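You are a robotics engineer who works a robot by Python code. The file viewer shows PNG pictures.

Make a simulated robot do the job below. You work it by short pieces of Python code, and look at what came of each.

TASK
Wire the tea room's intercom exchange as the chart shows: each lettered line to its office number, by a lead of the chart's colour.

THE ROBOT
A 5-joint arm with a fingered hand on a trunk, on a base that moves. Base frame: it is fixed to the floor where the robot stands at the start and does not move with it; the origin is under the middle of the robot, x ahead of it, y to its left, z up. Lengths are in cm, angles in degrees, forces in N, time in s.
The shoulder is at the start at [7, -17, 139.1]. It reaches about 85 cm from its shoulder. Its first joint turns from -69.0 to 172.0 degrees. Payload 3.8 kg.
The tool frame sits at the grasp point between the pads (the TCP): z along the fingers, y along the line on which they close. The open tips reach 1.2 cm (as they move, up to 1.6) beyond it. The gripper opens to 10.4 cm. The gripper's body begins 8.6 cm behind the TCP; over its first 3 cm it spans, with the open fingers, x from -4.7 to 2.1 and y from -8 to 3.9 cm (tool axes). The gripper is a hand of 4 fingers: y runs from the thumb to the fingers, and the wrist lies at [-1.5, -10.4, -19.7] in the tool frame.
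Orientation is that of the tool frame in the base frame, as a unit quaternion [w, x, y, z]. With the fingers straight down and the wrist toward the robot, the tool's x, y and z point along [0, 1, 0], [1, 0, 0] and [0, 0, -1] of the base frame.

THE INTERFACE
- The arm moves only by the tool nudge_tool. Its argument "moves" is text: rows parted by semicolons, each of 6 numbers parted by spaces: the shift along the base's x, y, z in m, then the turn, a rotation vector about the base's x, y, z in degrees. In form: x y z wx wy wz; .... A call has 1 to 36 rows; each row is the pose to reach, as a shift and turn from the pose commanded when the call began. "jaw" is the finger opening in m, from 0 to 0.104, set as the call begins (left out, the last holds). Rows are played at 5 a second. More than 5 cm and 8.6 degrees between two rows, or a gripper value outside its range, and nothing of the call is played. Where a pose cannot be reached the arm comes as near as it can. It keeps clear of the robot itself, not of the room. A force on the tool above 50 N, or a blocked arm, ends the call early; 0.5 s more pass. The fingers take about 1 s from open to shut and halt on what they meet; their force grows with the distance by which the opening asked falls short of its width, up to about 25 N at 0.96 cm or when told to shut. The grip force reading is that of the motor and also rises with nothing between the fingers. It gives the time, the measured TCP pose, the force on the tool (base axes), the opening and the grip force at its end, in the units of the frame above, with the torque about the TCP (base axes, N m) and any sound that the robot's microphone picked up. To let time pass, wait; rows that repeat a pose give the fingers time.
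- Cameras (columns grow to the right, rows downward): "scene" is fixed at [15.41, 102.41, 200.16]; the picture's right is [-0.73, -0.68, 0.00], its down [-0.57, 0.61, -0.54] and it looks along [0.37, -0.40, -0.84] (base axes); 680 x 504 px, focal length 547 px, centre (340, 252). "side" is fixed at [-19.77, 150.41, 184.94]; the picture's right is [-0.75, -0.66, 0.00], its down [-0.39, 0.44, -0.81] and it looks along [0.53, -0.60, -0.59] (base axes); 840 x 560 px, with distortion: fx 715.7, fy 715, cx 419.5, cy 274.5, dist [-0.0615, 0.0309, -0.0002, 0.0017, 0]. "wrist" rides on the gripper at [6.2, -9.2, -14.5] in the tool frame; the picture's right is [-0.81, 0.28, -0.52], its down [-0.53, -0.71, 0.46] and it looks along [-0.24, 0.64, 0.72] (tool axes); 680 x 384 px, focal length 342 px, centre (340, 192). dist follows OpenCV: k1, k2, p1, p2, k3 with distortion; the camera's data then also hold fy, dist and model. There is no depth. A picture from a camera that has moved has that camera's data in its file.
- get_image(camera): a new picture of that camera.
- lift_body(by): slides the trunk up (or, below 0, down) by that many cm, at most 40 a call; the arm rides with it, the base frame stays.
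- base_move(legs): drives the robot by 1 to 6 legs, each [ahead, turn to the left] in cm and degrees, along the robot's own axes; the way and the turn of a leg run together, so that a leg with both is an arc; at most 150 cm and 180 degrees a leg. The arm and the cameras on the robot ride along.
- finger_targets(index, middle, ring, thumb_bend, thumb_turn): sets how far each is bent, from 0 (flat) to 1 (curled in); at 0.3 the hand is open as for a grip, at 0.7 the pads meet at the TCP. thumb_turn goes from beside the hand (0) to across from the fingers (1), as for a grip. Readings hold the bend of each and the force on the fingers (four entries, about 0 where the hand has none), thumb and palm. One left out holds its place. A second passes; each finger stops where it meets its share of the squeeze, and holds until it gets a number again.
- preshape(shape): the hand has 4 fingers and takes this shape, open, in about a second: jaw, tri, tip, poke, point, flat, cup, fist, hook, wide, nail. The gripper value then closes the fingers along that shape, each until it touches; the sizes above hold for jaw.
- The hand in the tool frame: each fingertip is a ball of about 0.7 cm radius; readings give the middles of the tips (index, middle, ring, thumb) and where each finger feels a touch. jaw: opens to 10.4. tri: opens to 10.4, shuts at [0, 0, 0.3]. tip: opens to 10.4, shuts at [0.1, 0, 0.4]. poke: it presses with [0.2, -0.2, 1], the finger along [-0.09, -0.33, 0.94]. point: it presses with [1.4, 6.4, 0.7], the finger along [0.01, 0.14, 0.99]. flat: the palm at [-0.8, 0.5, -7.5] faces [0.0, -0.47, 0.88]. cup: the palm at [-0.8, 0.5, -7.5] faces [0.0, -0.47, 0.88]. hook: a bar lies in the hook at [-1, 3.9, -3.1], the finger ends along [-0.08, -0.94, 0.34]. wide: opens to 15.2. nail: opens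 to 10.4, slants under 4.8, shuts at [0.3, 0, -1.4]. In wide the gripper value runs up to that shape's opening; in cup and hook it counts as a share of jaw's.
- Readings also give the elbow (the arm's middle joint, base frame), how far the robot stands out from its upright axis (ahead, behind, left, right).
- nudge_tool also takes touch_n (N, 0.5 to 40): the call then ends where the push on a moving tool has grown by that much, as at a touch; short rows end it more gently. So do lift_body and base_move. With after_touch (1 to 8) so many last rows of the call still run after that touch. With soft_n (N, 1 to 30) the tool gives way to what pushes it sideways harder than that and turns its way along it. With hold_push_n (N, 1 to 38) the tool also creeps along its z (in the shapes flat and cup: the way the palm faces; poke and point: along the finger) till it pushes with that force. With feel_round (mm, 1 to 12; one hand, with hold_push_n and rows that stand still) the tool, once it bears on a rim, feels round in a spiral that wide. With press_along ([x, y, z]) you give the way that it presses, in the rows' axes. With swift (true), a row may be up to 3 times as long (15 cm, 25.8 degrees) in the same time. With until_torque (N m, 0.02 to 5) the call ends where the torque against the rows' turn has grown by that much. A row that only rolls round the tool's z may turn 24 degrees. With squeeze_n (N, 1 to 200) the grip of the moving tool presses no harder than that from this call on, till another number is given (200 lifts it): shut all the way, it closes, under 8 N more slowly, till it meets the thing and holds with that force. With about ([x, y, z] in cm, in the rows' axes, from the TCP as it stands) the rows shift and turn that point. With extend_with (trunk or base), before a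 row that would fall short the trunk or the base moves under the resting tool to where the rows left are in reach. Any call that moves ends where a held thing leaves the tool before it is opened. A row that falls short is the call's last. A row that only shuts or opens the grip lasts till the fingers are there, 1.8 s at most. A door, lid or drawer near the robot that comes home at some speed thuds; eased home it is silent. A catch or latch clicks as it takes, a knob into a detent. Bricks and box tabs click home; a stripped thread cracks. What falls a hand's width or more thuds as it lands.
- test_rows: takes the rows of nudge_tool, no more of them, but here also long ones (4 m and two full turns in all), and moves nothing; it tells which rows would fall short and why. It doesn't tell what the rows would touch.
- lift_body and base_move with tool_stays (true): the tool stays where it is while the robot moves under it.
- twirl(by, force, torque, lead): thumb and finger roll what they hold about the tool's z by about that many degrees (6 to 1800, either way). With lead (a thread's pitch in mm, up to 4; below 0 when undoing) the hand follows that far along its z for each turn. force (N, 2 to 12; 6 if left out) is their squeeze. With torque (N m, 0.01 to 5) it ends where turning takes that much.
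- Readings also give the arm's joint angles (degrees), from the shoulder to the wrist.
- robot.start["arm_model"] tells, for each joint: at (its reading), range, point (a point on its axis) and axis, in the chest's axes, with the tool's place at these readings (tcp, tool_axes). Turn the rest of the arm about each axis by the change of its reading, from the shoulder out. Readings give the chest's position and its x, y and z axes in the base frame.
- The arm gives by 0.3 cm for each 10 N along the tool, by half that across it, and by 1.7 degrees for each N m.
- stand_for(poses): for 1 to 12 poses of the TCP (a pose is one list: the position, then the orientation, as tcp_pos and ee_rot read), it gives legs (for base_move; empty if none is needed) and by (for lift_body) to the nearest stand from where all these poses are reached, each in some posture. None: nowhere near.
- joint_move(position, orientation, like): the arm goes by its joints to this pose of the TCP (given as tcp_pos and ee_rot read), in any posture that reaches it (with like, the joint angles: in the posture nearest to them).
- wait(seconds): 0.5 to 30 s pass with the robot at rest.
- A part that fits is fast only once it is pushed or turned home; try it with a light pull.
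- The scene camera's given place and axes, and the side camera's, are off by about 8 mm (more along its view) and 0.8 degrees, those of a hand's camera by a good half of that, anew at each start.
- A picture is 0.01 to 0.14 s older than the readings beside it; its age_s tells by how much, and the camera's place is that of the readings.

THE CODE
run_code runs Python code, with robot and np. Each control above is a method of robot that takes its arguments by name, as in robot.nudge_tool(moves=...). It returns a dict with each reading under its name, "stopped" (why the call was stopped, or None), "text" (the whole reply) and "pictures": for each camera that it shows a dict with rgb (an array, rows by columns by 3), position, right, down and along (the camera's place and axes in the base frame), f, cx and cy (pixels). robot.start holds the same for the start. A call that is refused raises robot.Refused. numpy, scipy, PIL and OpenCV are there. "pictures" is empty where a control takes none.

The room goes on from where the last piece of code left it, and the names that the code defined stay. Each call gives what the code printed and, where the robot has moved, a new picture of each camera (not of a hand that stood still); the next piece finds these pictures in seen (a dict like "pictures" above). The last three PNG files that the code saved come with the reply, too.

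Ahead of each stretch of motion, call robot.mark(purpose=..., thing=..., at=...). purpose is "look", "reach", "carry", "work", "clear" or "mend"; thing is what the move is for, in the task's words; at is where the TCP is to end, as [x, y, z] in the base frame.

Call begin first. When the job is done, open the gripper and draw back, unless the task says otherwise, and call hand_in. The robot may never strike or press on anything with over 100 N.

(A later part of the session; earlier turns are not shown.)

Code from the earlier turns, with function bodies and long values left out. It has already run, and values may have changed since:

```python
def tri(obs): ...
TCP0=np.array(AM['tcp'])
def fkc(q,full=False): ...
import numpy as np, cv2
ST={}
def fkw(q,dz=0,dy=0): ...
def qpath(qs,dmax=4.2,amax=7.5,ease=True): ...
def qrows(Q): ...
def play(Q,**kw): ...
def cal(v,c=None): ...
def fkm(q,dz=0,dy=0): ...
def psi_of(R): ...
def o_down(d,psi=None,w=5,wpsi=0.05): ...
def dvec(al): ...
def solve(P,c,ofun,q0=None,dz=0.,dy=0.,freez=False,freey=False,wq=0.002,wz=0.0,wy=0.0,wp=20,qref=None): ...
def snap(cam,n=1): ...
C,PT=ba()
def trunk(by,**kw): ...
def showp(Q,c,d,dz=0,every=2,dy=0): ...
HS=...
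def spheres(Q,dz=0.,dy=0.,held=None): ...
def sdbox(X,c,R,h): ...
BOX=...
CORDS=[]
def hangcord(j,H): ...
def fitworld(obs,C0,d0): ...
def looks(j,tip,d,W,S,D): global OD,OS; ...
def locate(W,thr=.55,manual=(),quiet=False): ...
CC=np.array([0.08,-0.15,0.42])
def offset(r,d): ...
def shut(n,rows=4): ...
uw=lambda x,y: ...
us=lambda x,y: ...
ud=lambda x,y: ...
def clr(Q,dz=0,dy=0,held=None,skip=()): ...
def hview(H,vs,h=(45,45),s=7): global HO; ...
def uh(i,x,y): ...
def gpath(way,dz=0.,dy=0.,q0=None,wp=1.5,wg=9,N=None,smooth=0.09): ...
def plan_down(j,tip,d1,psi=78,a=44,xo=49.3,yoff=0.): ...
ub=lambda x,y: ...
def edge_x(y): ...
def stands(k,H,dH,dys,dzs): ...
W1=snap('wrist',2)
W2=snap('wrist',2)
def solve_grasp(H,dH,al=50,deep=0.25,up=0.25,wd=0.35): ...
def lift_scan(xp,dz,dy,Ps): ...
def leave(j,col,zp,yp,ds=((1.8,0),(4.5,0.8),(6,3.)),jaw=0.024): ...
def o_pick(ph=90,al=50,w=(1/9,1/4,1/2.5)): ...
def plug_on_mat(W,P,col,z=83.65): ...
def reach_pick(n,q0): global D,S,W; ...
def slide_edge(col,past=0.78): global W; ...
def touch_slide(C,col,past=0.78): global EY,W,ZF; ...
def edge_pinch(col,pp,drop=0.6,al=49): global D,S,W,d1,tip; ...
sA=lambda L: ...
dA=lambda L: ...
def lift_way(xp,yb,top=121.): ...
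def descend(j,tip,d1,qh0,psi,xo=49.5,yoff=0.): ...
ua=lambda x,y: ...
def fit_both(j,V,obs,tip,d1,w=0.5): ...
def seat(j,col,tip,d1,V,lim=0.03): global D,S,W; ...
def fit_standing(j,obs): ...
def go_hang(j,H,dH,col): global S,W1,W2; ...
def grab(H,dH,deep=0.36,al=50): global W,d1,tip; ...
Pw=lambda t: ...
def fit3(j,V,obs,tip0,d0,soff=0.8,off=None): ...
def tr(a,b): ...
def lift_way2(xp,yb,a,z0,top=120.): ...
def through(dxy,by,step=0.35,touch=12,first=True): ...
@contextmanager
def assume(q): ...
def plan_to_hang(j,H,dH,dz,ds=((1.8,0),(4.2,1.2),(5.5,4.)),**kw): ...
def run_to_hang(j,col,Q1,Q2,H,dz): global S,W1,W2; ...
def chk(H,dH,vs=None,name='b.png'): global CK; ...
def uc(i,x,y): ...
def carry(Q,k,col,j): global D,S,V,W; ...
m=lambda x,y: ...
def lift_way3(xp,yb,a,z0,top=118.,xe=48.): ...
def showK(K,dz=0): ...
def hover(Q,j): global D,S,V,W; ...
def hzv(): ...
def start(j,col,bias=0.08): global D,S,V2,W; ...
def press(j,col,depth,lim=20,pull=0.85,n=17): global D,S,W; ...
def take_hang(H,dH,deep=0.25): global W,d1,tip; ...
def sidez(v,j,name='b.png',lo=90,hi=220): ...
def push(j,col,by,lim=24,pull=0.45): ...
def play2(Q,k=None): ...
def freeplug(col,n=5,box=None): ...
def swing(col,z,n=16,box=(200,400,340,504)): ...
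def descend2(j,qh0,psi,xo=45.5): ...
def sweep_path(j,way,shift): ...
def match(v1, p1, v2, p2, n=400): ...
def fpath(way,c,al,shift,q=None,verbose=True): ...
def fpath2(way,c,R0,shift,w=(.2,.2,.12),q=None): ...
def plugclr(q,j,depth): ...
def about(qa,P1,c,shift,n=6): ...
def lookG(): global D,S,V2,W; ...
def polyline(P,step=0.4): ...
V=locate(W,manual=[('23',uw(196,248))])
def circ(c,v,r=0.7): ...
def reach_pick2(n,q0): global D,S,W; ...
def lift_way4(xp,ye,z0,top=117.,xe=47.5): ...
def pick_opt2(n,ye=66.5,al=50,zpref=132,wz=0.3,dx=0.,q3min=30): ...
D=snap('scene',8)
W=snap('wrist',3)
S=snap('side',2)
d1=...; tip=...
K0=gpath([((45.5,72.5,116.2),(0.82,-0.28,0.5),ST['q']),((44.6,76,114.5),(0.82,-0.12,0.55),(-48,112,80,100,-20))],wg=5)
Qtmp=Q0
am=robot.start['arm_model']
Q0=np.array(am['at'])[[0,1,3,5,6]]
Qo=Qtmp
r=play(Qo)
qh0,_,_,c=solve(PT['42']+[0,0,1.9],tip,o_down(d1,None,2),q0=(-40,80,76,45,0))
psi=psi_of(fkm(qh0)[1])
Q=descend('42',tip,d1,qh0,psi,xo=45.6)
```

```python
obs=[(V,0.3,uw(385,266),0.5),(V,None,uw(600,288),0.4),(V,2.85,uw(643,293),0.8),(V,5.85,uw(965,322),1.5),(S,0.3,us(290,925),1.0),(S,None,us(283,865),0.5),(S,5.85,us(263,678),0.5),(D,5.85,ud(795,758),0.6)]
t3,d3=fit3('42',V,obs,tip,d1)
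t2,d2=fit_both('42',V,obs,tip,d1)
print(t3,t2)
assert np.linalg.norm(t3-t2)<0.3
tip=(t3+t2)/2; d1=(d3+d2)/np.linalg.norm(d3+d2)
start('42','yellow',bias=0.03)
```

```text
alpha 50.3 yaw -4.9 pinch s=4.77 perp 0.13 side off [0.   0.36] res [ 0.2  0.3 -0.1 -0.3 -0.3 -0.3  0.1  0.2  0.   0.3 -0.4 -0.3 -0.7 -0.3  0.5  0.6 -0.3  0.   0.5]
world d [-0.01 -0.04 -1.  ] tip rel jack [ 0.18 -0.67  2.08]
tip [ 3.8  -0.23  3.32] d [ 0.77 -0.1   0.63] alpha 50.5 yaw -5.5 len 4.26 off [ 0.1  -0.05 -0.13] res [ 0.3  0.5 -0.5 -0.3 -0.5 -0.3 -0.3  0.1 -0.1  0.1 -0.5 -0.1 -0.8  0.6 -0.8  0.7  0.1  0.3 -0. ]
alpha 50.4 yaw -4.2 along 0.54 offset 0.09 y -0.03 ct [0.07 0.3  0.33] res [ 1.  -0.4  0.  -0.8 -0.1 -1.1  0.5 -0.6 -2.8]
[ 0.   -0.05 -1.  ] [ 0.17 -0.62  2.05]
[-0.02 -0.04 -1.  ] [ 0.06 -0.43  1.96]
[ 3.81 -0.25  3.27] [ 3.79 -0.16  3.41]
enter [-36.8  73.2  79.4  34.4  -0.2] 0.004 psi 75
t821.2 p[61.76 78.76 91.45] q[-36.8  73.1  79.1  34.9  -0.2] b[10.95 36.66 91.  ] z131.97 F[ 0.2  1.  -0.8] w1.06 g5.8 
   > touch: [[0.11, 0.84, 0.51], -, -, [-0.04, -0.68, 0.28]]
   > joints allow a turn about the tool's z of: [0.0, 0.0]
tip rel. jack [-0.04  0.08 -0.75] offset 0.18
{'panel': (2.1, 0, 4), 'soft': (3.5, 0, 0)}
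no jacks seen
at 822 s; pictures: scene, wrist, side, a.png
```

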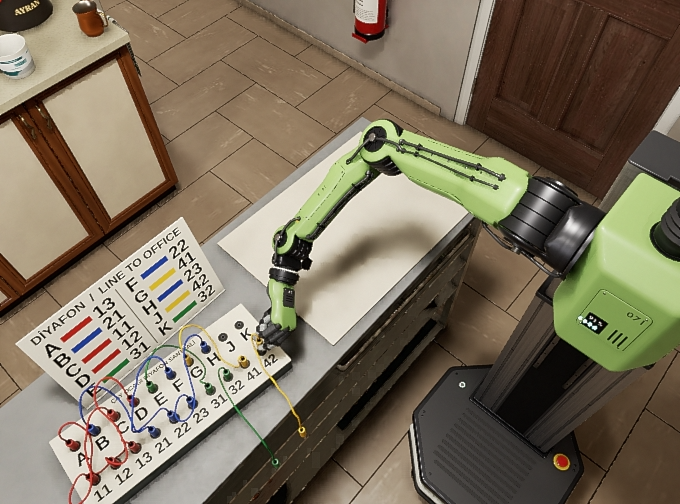

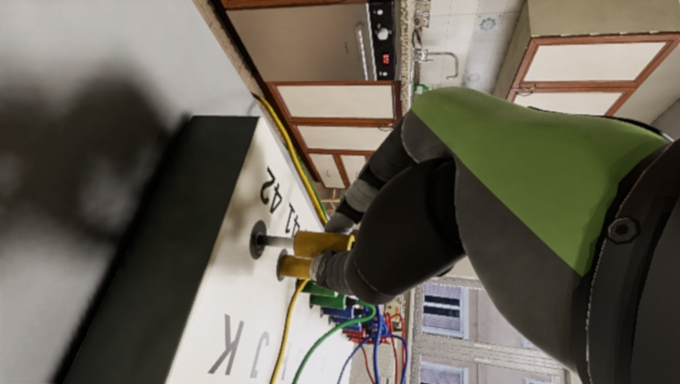

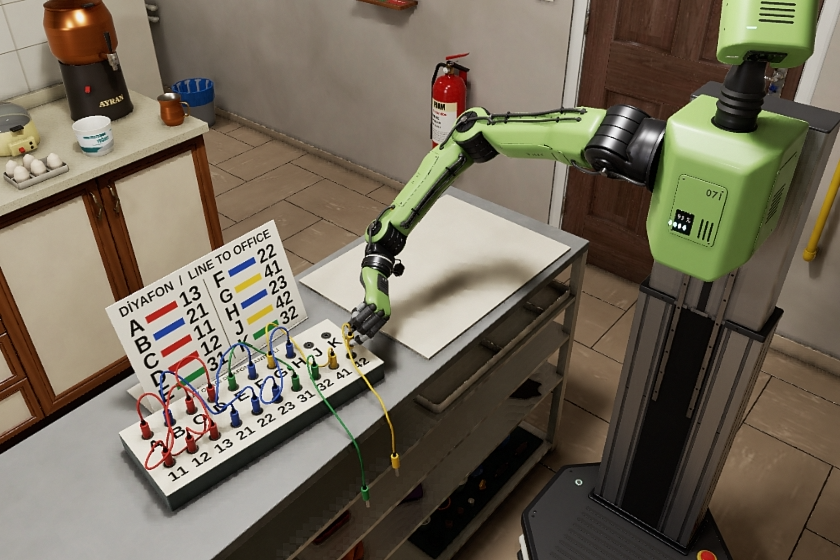

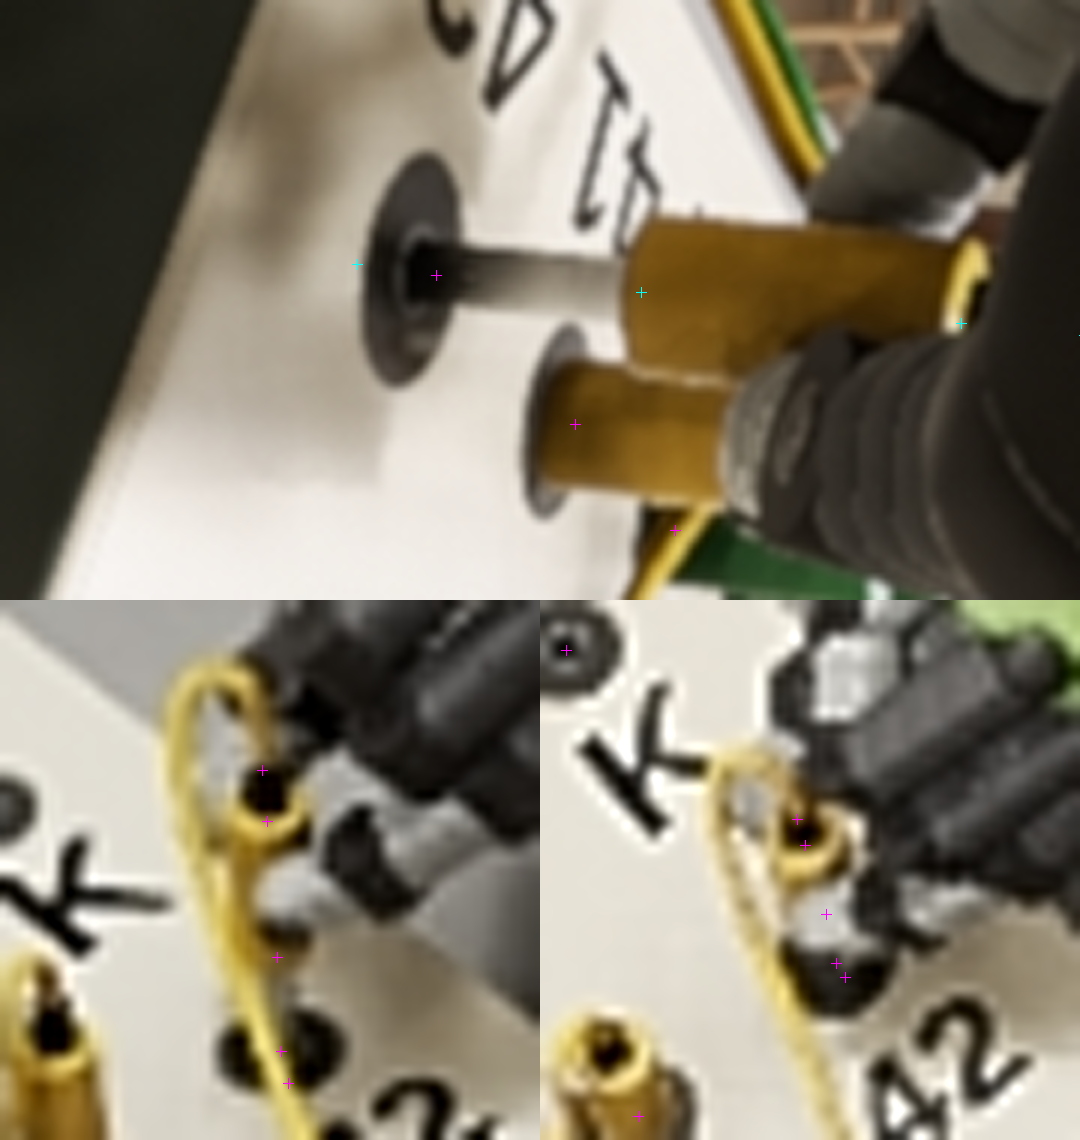

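```python
V2=locate(W,manual=[('42',uw(417,270))])
T,dT=fit_standing('42',[(V2,None,uw(480,277),0.5),(V2,None,uw(600,288),0.4),(V2,2.85,uw(643,293),0.8),(V2,5.85,uw(965,322),1.5),(S,5.85,us(268,806),0.5)])
lean=np.degrees(np.arcsin(np.linalg.norm(dT[:2])))
if lean<2.6:
    r=trunk(-0.8,touch_n=5); print('offset',offset(r,d1))
    r=shut(17,3); o=offset(r,d1); gap=np.linalg.norm(ST['tips'][0]-ST['tips'][3]); print('offset',o,gap)
    if -0.35<o<0.22 and gap>2.2: ok=push('42','yellow',2.35,lim=17,pull=0.35)
    W=snap('wrist',2);S=snap('side',4);D=snap('scene',4)
    looks('42',tip,d1,W,S,D)
```

```text
shift [-0.    0.14  0.12  0.01  0.   -0.  ] res [0.2 0. ]
depth 0.57 lean deg [ 0.43 -2.19] [-0.1  0.1  0.1 -0.1 -0.1  0.1  0.1  0.1  0.1  0. ]
t823.2 p[61.77 78.74 90.86] q[-36.7  73.3  79.1  35.1  -0.1] b[10.95 36.66 91.  ] z131.32 F[-0.3  0.4  3.4] w1.07 g5.4 
   > touch: [[-0.02, 0.98, 0.43], -, -, [-0.1, -0.45, 0.3]]
offset 0.15147068621864582
t824.1 p[61.65 78.72 90.99] q[-36.6  73.3  79.   35.2   0. ] b[10.95 36.67 91.  ] z131.34 F[-0.5  1.4  4.5] w0.88 g17.7 
   > mean force: [-0.27, 0.62, 3.99]
   > touch: [[0.32, 0.99, 0.37], -, -, [0.04, -0.61, 0.25]]
   > joints allow a turn about the tool's z of: [0.0, 0.0]
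offset -0.2125866560934254 2.4686230980042296
t826.1 p[61.77 78.91 88.78] q[-36.5  73.5  78.9  35.3   0. ] b[10.95 36.66 90.9 ] z128.90 F[ 3.4 -1.9 17.7] w0.93 g16.7 
   > touch: [[0.19, 1.04, 0.43], -, -, [-0.17, -0.46, 0.34]]
   > heard: snap
t827.5 p[61.88 78.7  89.3 ] q[-36.8  73.2  79.1  34.9  -0.2] b[10.95 36.67 91.  ] z130.09 F[ -0.8   2.4 -10. ] w0.86 g17.2 
   > touch: [[0.24, 0.91, 0.45], -, -, [0.14, -0.48, 0.27]]
pull 10.0 N
at 827 s; pictures: scene, wrist, side, a.png
```

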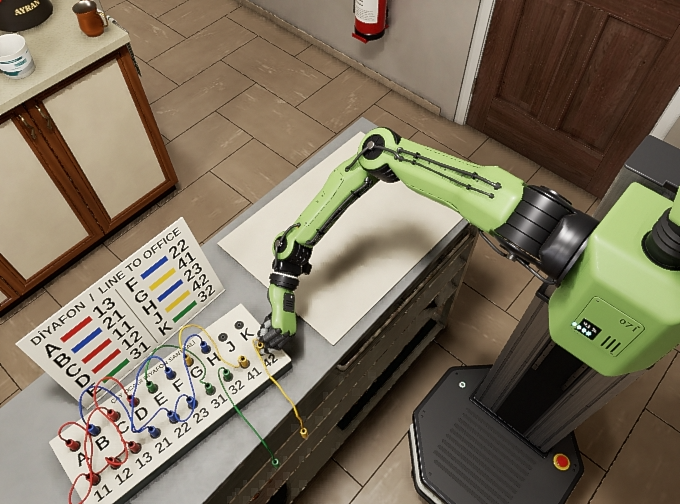

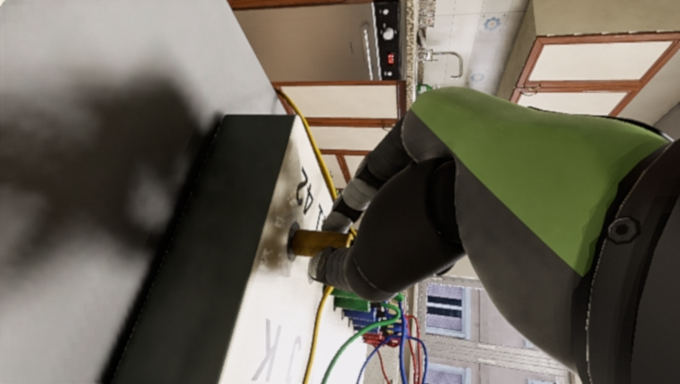

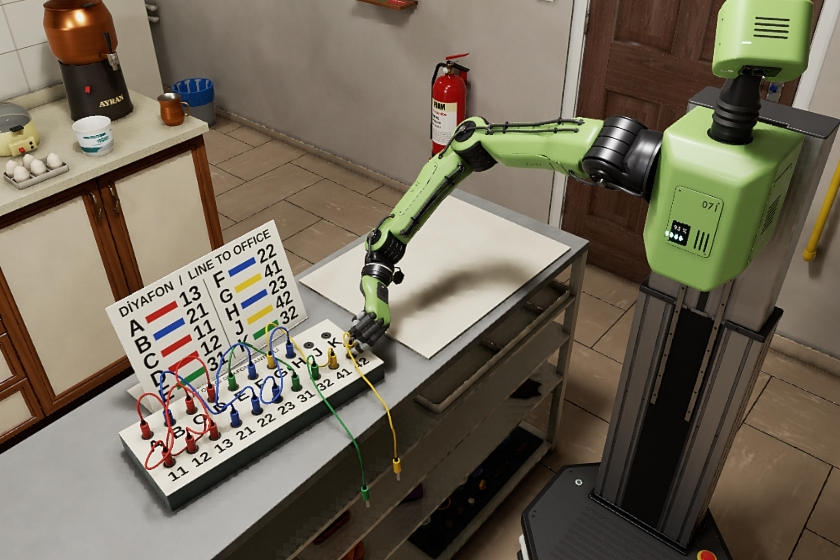

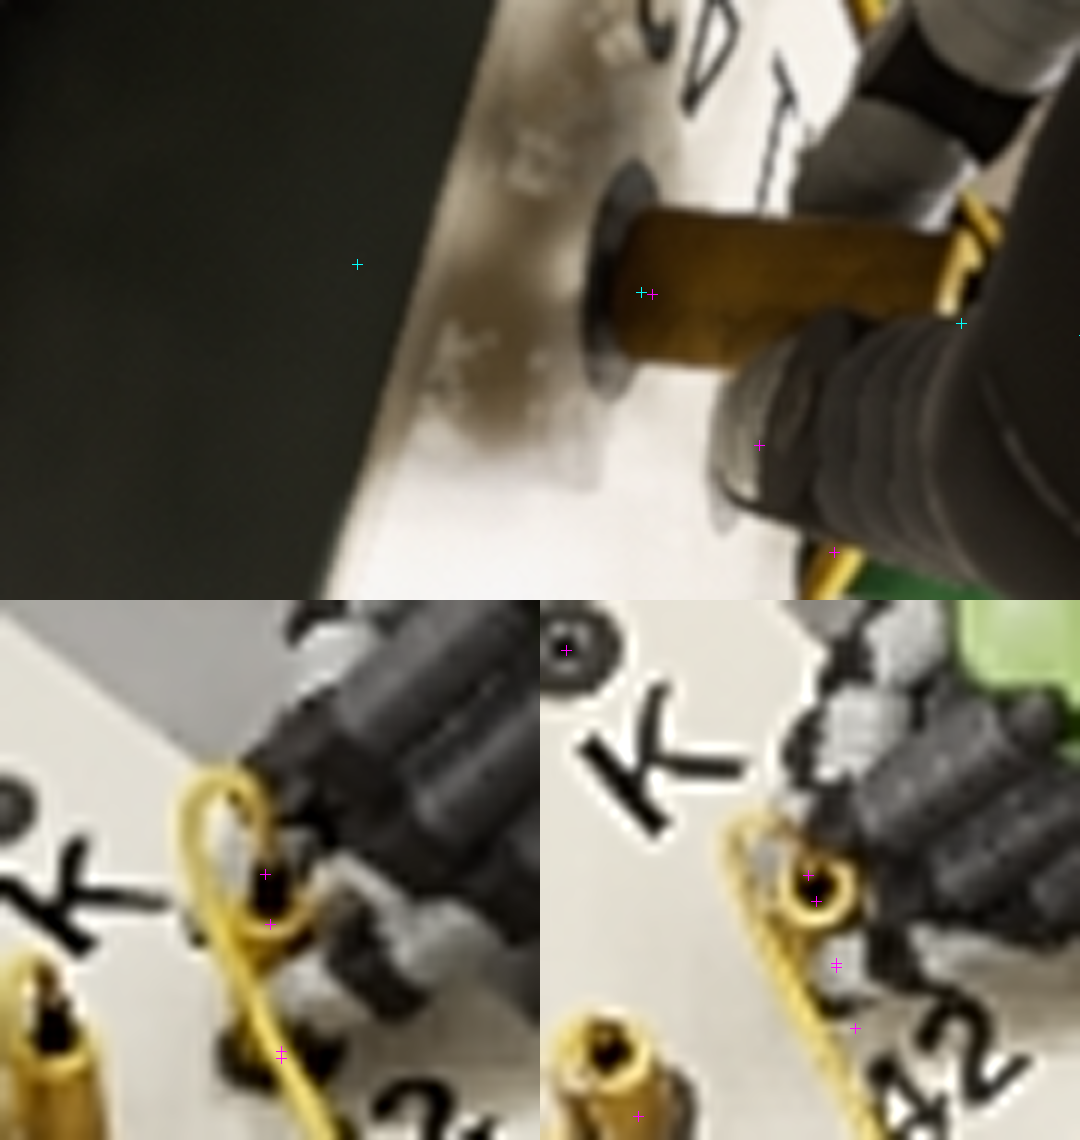

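```python
S=snap('side',6);D=snap('scene',6)
Xy=tri([(cal(S),np.array([397.,459.])),(cal(D),np.array([304.,431.]))]); Xg=tri([(cal(S),np.array([365.,488.])),(cal(D),np.array([276.,461.]))]); print(Xy,Xg)
H=Xy[0]-[0,0,1.5]; dH=np.array([0,0,-1.]); Hg=Xg[0]-[0,0,1.5]
chk(H,dH,[S,D])
stands('J',H,dH,[0],[0,-3,-5,-7])
stands('K',Hg,dH,[0,5],[0,-3,-6])
```

```text
(array([46.35, 82.32, 70.22]), [np.float64(0.07977254255805259), np.float64(0.09210243502816143)]) (array([46.47, 91.4 , 69.68]), [np.float64(0.3606681214527268), np.float64(0.3306978876041516)])
0 0 H [-10  18  74  -5 -42] psi 39 c 0.0 {'table': (1.2, 0, 4)} | J [-33  80  73  28  10] psi 59 c 0.0 {'panel': (2.0, 0, 2), 'soft': (2.0, 0, 0)}
0 -3 H [-13  20  82 -11 -40] psi 39 c 0.0 {'table': (1.1, 0, 4)} | J [-35  85  68  42   9] psi 69 c 0.0 {'panel': (2.0, 0, 2), 'soft': (2.3, 0, 0)}
0 -5 H [-15  22  88 -15 -39] psi 39 c 0.0 {'table': (1.1, 0, 4)} | J [-35  87  64  49   9] psi 74 c 0.0 {'panel': (2.0, 0, 2), 'soft': (2.5, 0, 1)}
0 -7 H [-16  23  93 -19 -37] psi 39 c 0.0 {'table': (1.1, 0, 4)} | J [-35  90  62  55   9] psi 78 c 0.0 {'panel': (2.0, 0, 2), 'soft': (2.3, 0, 1)}
0 0 H [  7  15  54  -4 -46] psi 36 c 0.0 {'table': (1.1, 0, 4)} | K [-38  82  64  51   2] psi 75 c 0.0 {'panel': (2.0, 0, 2)}
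0 -3 H [  4  16  65 -11 -45] psi 36 c 0.0 {'table': (1.1, 0, 4)} | K [-39  86  60  61   1] psi 82 c 0.0 {'panel': (2.0, 0, 2)}
0 -6 H [  2  17  74 -18 -43] psi 35 c 0.0 {'table': (1.1, 0, 4)} | K [-39  89  56  69   1] psi 88 c 0.0 {'panel': (2.0, 0, 2)}
5 0 H [ -2  16  65  -5 -44] psi 37 c 0.0 {'table': (1.0, 0, 4)} | K [-43  82  56  67  -6] psi 86 c 0.0 {'panel': (2.0, 0, 2)}
5 -3 H [ -5  18  75 -12 -42] psi 37 c 0.0 {'table': (1.0, 0, 4)} | K [-44  86  53  75  -7] psi 92 c 0.0 {'panel': (2.0, 0, 2)}
5 -6 H [ -8  20  83 -18 -40] psi 37 c 0.0 {'table': (1.0, 0, 4)} | K [-45  89  49  83  -7] psi 98 c 0.0 {'panel': (2.0, 0, 2)}
at 827 s; pictures: b.png
```

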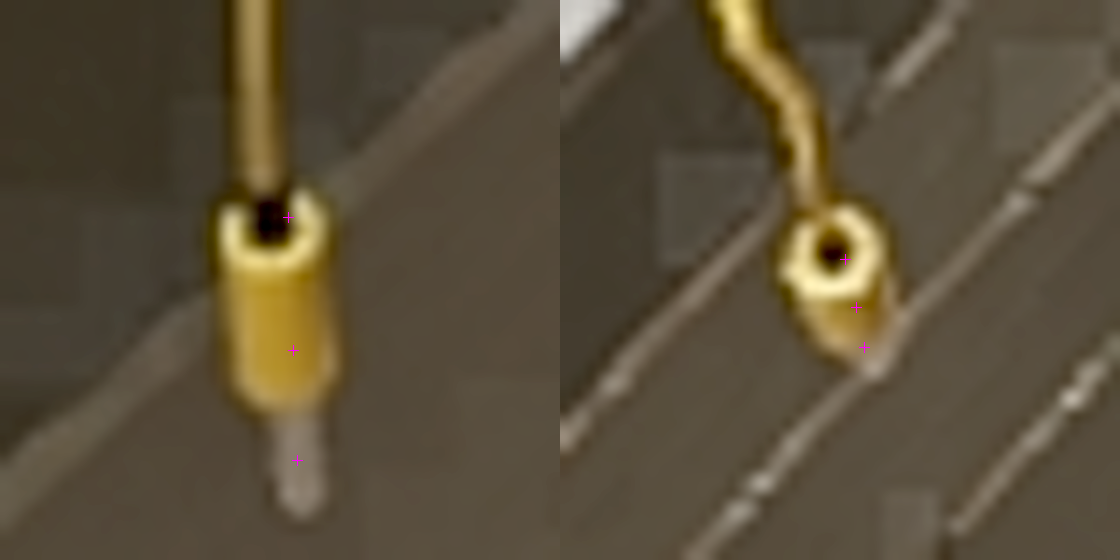

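```python
obsS=[(S,5.85,uc(0,272,226),1.0),(S,0.3,uc(0,303,497),1.0),(D,5.85,uc(1,832,255),1.0)]
H,dH=fitworld(obsS,H,dH)
CORDS.append(hangcord('32',Hg)); iG=len(CORDS)-1
Q1,Q2,qg,qp=plan_to_hang('42',H,dH,-3)
showp(list(Q1)+list(Q2),CC,dvec(50),every=3)
print(robot.test_rows(moves=qrows(list(Q1)+list(Q2)))['text'][:60])
```

```text
centre [46.49 82.4  68.29] dir [-0.11  0.03 -0.99] sd [0.3  0.29 0.63 0.06 0.06 0.3 ] res [-0.   0.  -0.  -0.1  0.1  0.   0.1  0.4  0. ]
retreat {'panel': (3.5, 0, 4), '42': (0.8, 0, 0)}
grasp [-13.  21.  81.  -9. -33.] psi 40 0.0 {'table': (1.1, 0, 4)} pre [-22.  22. 100. -20. -31.] 0.39 {} {}
13 {'table': (2.9, 5, 4), 'mat': (3.2, 4, 18)}
trunk [{}, {}, {}]
[-38  75  78  39  -1] pinch [61.9 78.3 89.4] pin [-0.09  0.02 -1.  ] g [ 0.76 -0.09  0.64] psi 78
[-43  83  70  63  -4] pinch [61.2 75.6 93.4] pin [-0.13 -0.   -0.99] g [ 0.76 -0.13  0.64] psi 98
[-43  84  69  71  -4] pinch [59.7 74.4 95.2] pin [-0.19 -0.01 -0.98] g [ 0.76 -0.19  0.62] psi 107
[-42  68  84  53  -4] pinch [51.1 73.1 88.8] pin [-0.36  0.05 -0.93] g [ 0.73 -0.36  0.59] psi 102
[-40  56 100  26  -2] pinch [45.  74.9 86.1] pin [-0.39  0.08 -0.92] g [ 0.66 -0.4   0.64] psi 89
[-36  35 104   1 -17] pinch [43.1 73.8 79.6] pin [-0.26  0.1  -0.96] g [ 0.67 -0.26  0.69] psi 63
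[-22  22 100 -20 -31] pinch [42.6 79.1 76.1] pin [-0.13  0.   -0.99] g [ 0.69 -0.08  0.72] psi 42
[-22  22 100 -20 -31] pinch [42.6 79.1 76.1] pin [-0.13  0.   -0.99] g [ 0.69 -0.08  0.72] psi 42
every row is in reach
fingertips at the last pose, as now be
at 827 s; pictures: scene, wrist, side
```

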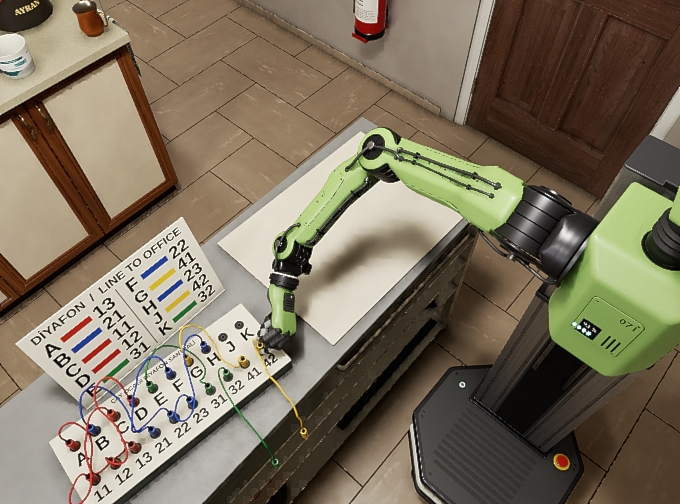

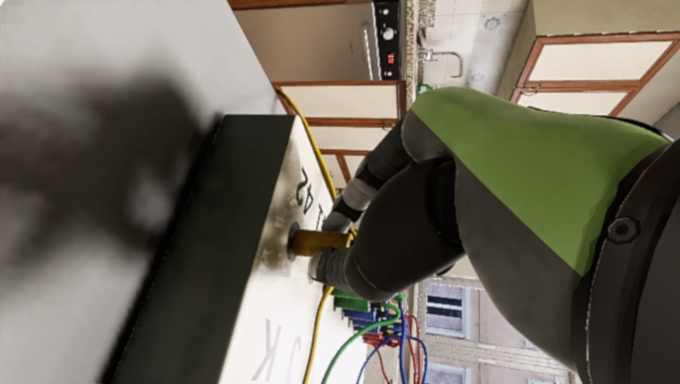

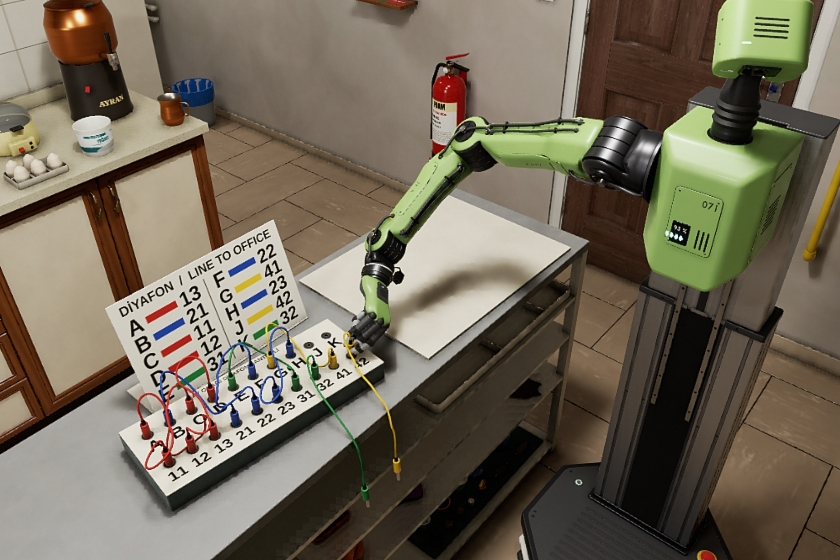

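```python
import inspect
run_to_hang('42','yellow',Q1,Q2,H,-3)
D=snap('scene',3); chk(H,dH,[S,D])
print(ST['q'],CK)
```

```text
t830.9 p[60.95 74.49 97.04] q[-43.5  86.5  66.1  73.6  -4.6] b[10.95 36.66 91.  ] z130.22 F[-0.1 -0.8 -0.1] w2.55 g0.0 
   > joints allow a turn about the tool's z of: [10.0, 0.0]
t834.0 p[42.19 79.16 76.72] q[-21.8  21.6 100.1 -20.3 -30.9] b[10.95 36.66 91.  ] z130.22 F[ 0.1  0.4 -0.7] w2.55 g0.1 
   > joints allow a turn about the tool's z of: [0.0, 0.0]
t834.9 p[42.22 79.06 73.78] q[-21.7  21.4  99.6 -19.9 -31.1] b[10.95 36.67 91.  ] z127.36 F[-0.2  0.2  0.2] w2.55 g0.0 
[-21.7  21.4  99.6 -19.9 -31.1] [(377, 445), (284, 413)]
at 835 s; pictures: scene, wrist, side, a.png, b.png
```

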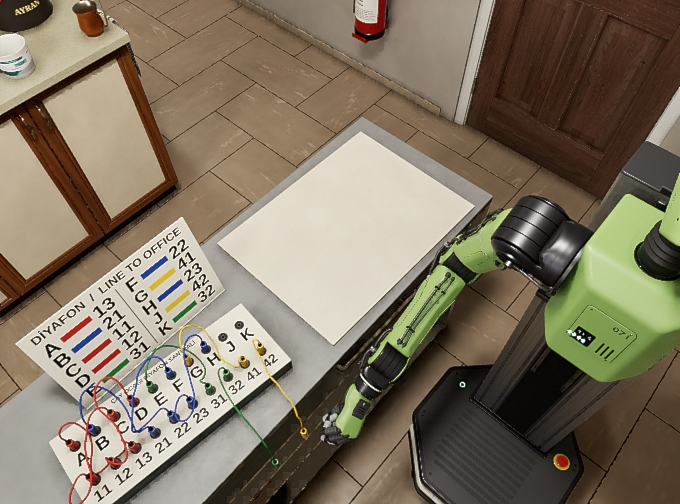

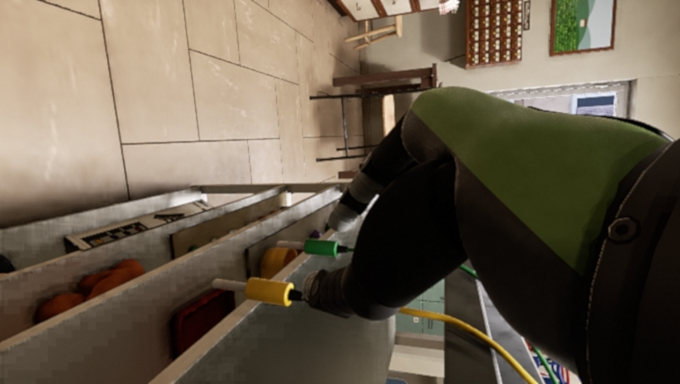

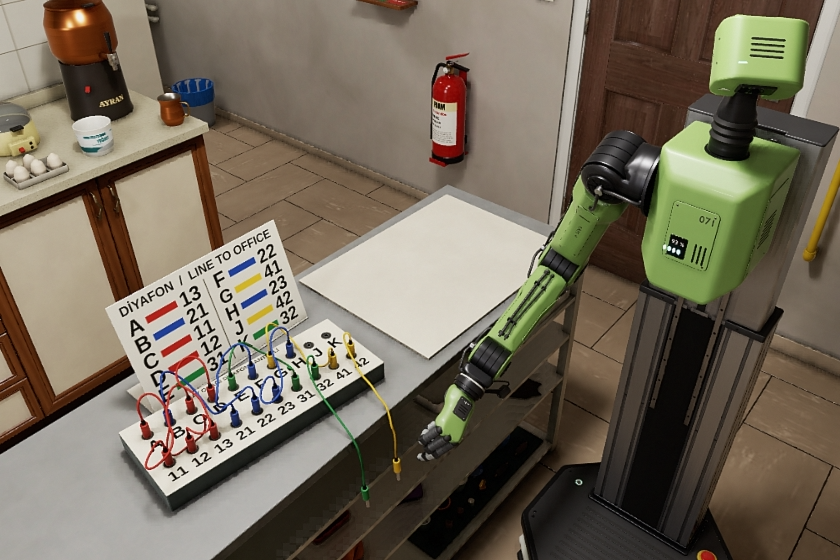

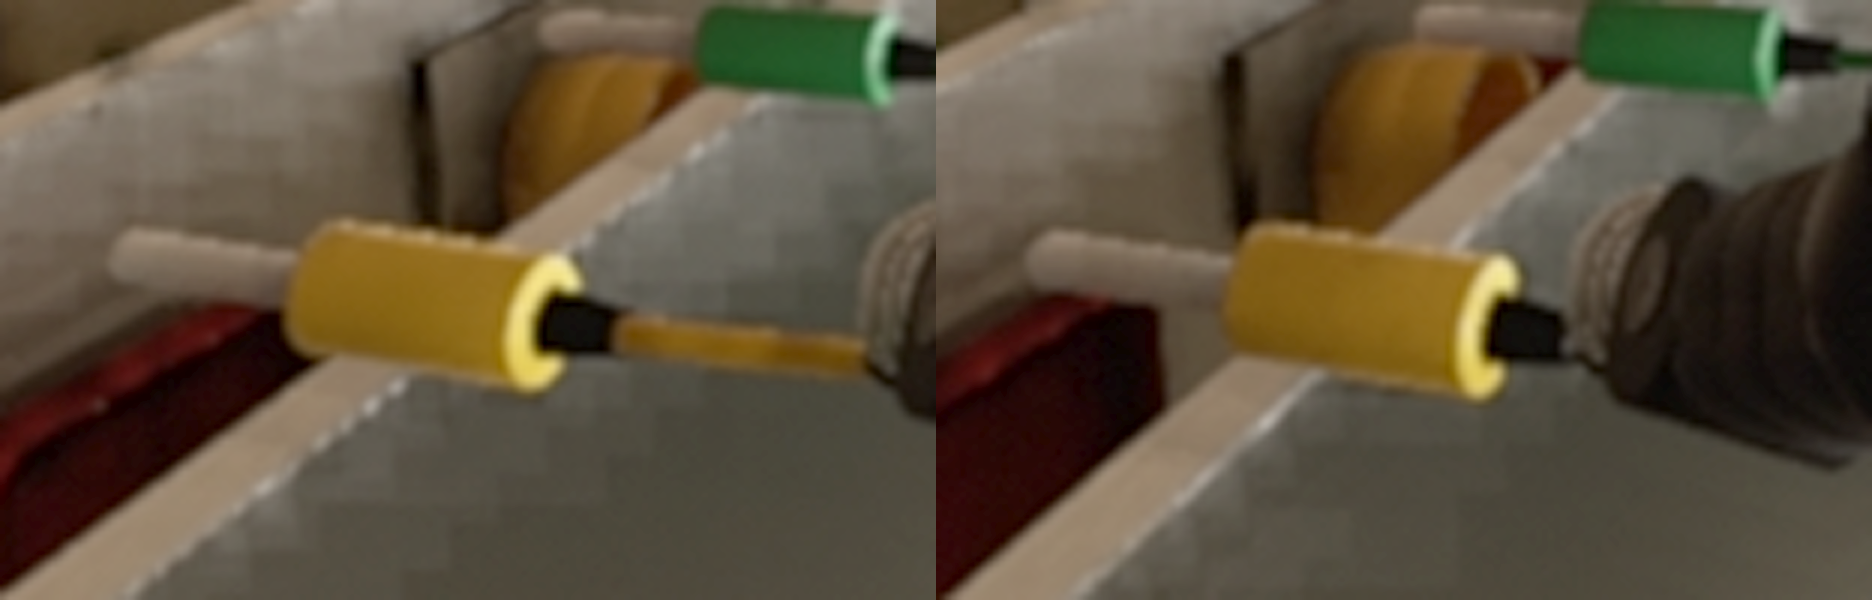

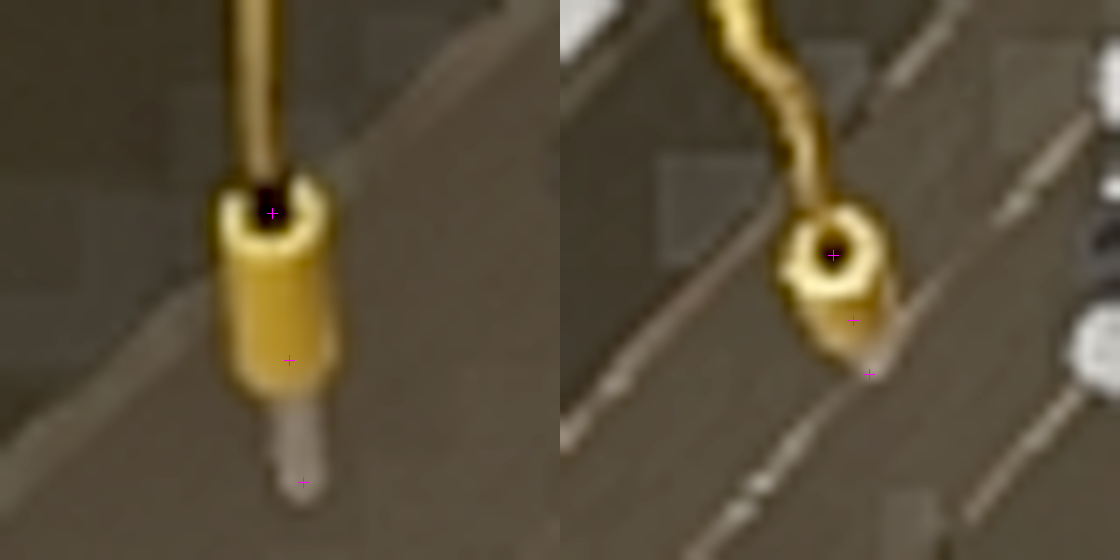

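```python
obsH=[(W1,0.3,uh(0,132,254),1),(W1,2.85,uh(0,322,289),0.8),(W1,5.85,uh(0,541,322),0.5),
      (W2,0.3,uh(1,1050,256),0.5),(W2,2.85,uh(1,1257,290),0.8),(W2,5.85,uh(1,1487,327),0.5)]
obsS=[(S,5.85,uc(0,272,215),1.2),(S,0.3,uc(0,302,482),1.2)]
H,dH=fitworld(obsH+obsS,H,dH); print(H,dH)
qg,qm=solve_grasp(H,dH,deep=0.2)
Q=qpath([ST['q'],qm],dmax=1.6); print(len(Q),clr(Q)); print(robot.test_rows(moves=qrows(Q))['text'][:300])
```

```text
centre [46.41 82.13 67.87] dir [-0.09 -0.02 -1.  ] sd [0.07 0.13 0.08 0.04 0.01 0.3 ] res [ 1.4  0.6 -0.3 -0.4  1.5  0.5  0.4  0.1 -2.7 -0.5 -0.5 -0.1  0.9  0.8  1.4 -0.1 -0.2 -0.1  0. ]
[46.41 82.13 67.87] [-0.09 -0.02 -1.  ]
[-11.9  20.4  80.3 -12.4 -33.7] psi 37 0.26 [ 0.77 -0.01  0.64] {'table': (1.0, 0, 4)} [-15.3  20.6  87.7 -16.7 -33. ]
5 {'table': (2.3, 4, 4)}
every row is in reach
fingertips at the last pose, as now bent (base frame): [[44.0, 83.0, 69.9], [43.1, 79.1, 74.3], [43.8, 79.1, 75.9], [46.4, 79.4, 70.0]]
at 835 s; pictures: scene, wrist, side
```

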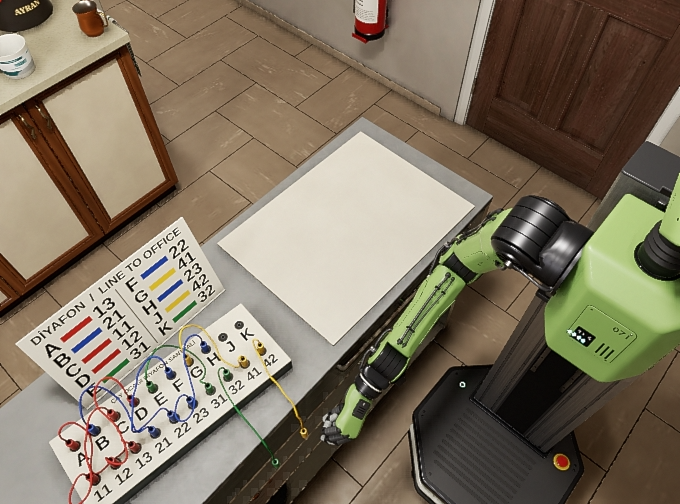

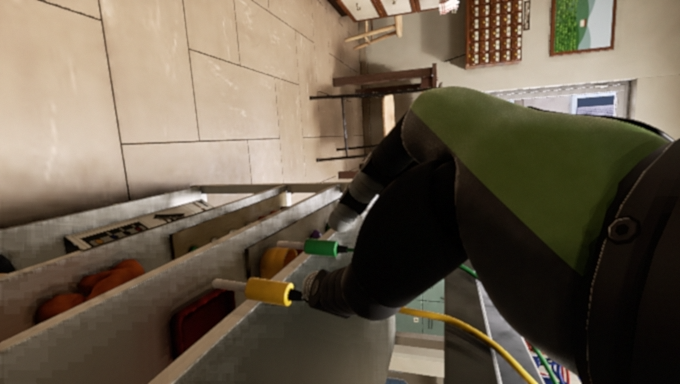

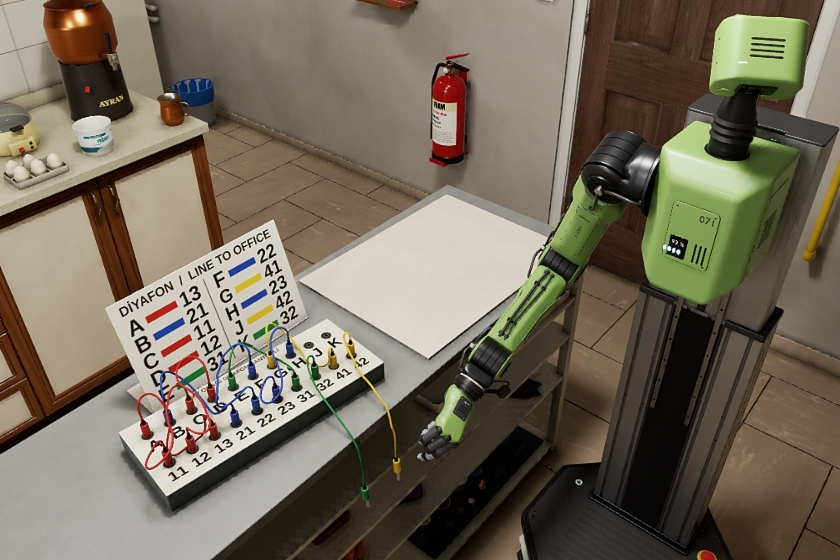

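```python
X,rr,p,R=spheres(np.array([qg]),0,0,None)
Dm=(sdbox(X,*BOX['table'])-rr)[0]
print(BOX['table'])
for i in np.argsort(Dm)[:7]: print(i,np.round(X[0,i],1),np.round(rr[i] if np.ndim(rr)==1 else rr[0,i],1),round(Dm[i],1))
print(np.round(HS,1))
```

```text
(array([73. , 80. , 41.3]), array([[ 1.  , -0.02,  0.  ],
       [ 0.02,  1.  ,  0.  ],
       [ 0.  ,  0.  ,  1.  ]]), array([23.9, 78. , 41.3]))
1 [47.7 80.6 68.2] 1.0 0.4
4 [47.1 78.6 69.7] 1.1 1.0
5 [45.8 76.7 71.8] 1.6 1.8
0 [45.5 83.9 68.3] 1.0 2.6
17 [41.9 65.7 82.9] 4.8 2.7
15 [42.7 72.4 78.8] 3.8 2.7
16 [42.4 69.7 80.5] 4.0 2.9
[[  0.    2.    0.4   1. ]
 [  0.   -2.    0.3   1. ]
 [  0.2   3.   -2.    1. ]
 [  0.5   3.2  -5.    1.1]
 [  0.   -3.2  -2.    1.1]
 [  0.   -4.   -5.    1.6]
 [  0.   -3.5  -8.    1.8]
 [ -1.2   1.6  -3.    0.8]
 [ -2.8   1.2  -3.7   0.8]
 [ -3.    2.6  -3.6   0.9]
 [ -2.5  -0.7  -5.5   0.8]
 [ -3.    2.   -8.    1.7]
 [  0.7   2.   -8.    1.7]
 [ -3.   -1.5 -10.5   1.8]
 [  0.6  -1.5 -10.5   1.8]
 [ -1.5  -5.5 -13.5   3.8]
 [ -1.5  -7.5 -16.    4. ]
 [ -1.5 -10.4 -19.7   4.8]
 [  6.6 -10.2 -15.6   2.3]]
at 835 s; pictures: none, as the robot has not moved
```

```python
robot.mark(purpose='reach',thing='yellow lead, free plug',at=[float(v) for v in np.round(fkm(qg)[0],1)])
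r=play(Q); W3=snap('wrist',3); hview(H,[W3],h=(110,60),s=6)
```

```text
t836.3 p[45.02 81.21 70.14] q[-15.2  20.6  87.5 -16.5 -33.1] b[10.95 36.66 91.  ] z127.37 F[-0.6 -0.3 -0.5] w2.55 g0.1 
   > joints allow a turn about the tool's z of: [0.0, 0.0]
at 836 s; pictures: scene, wrist, side, a.png
```

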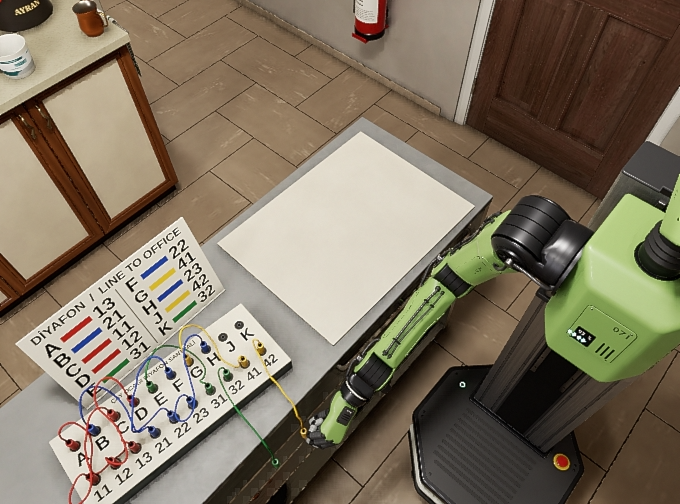

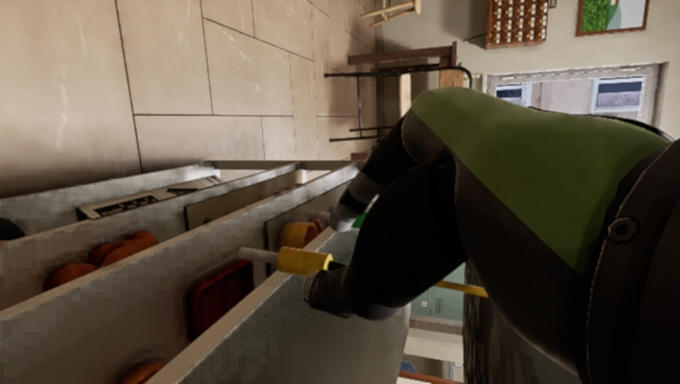

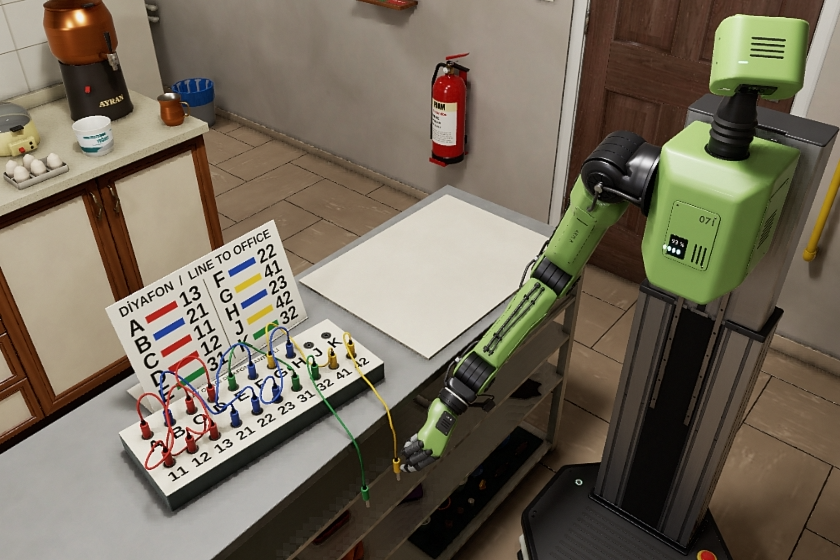

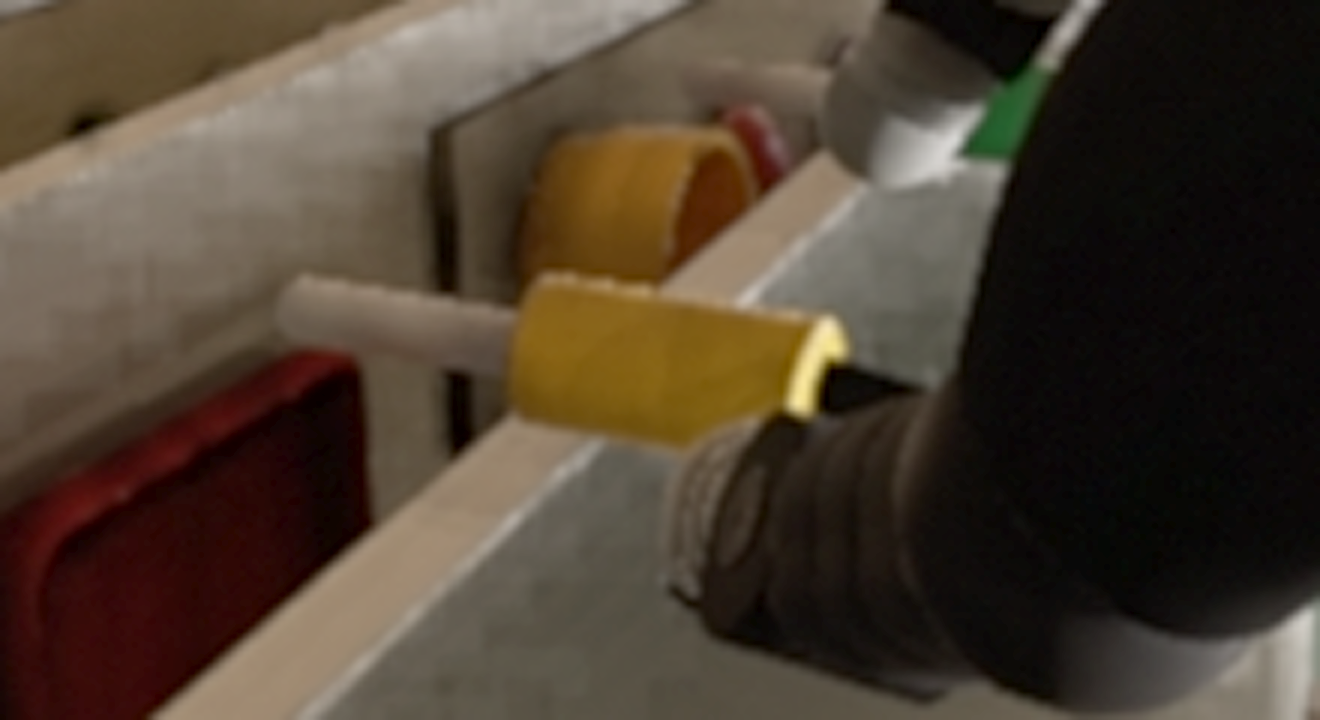

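```python
obs3=[(W3,0.3,uh(0,307,309),0.5),(W3,2.85,uh(0,538,349),0.7),(W3,5.85,uh(0,818,392),0.8)]
H,dH=fitworld(obsH+obsS+obs3,H,dH); print(H,dH)
H_,dH_=fitworld(obsH+obs3,H,dH)
H_2,dH_2=fitworld(obsH[3:]+obs3+obsS,H,dH)
```

```text
centre [46.38 82.06 67.93] dir [-0.08 -0.02 -1.  ] sd [0.06 0.11 0.07 0.03 0.01 0.3 ] res [ 1.5  1.1 -0.2 -0.1  1.7  0.5  1.   1.1 -2.3 -0.2  0.1 -0.1  1.3  0.5  1.5 -0.4 -0.1 -0.8 -1.7 -1.1 -0.4  0.2  0.  -0.  -0. ]
[46.38 82.06 67.93] [-0.08 -0.02 -1.  ]
centre [46.25 81.79 68.09] dir [-0.07 -0.   -1.  ] sd [0.08 0.16 0.1  0.03 0.01 0.3 ] res [ 1.1  1.1 -0.8 -0.1  0.8  0.5  0.8  1.2 -2.4 -0.1  0.4 -0.   0.1 -1.  -1.3 -1.2  0.6  0.1  0.1 -0.  -0. ]
centre [46.49 82.28 67.84] dir [-0.09 -0.04 -1.  ] sd [0.07 0.14 0.08 0.03 0.01 0.3 ] res [ 1.3  1.1 -1.8 -0.1  1.2  0.  -0.  -0.6 -1.3 -0.8 -0.2  0.5  0.2  1.1  1.  -0.  -0.1  0.   0. ]
at 836 s; pictures: none, as the robot has not moved
```

```python
take_hang(H,dH,deep=0.25)
```

```text
[-12.3  20.4  80.9 -12.6 -34.4] psi 37 0.006 [ 0.77 -0.    0.64] {'table': (0.9, 0, 4)} [-15.6  20.7  88.2 -16.9 -33.7]
t837.2 p[46.48 81.93 68.54] q[-12.4  20.5  81.  -12.7 -34.1] b[10.95 36.66 91.  ] z127.37 F[-1.3 -0.4  0.5] w2.55 g0.1 
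   > joints allow a turn about the tool's z of: [0.0, 0.0]
t838.8 p[46.48 81.92 68.51] q[-12.4  20.5  81.  -12.6 -34.1] b[10.95 36.66 91.  ] z127.37 F[0.2 0.1 0.1] w0.73 g5.7 
   > mean force: [-0.07, -0.17, -0.07]
   > touch: [[-0.02, 0.64, 0.51], -, -, [-0.02, -0.91, 0.39]]
   > joints allow a turn about the tool's z of: [0.0, 0.0]
offset 0.08421188185803886 [[ 0.06  1.01  0.56]
 [-0.11 -1.5   0.24]]
at 839 s; pictures: scene, wrist, side, a.png
```

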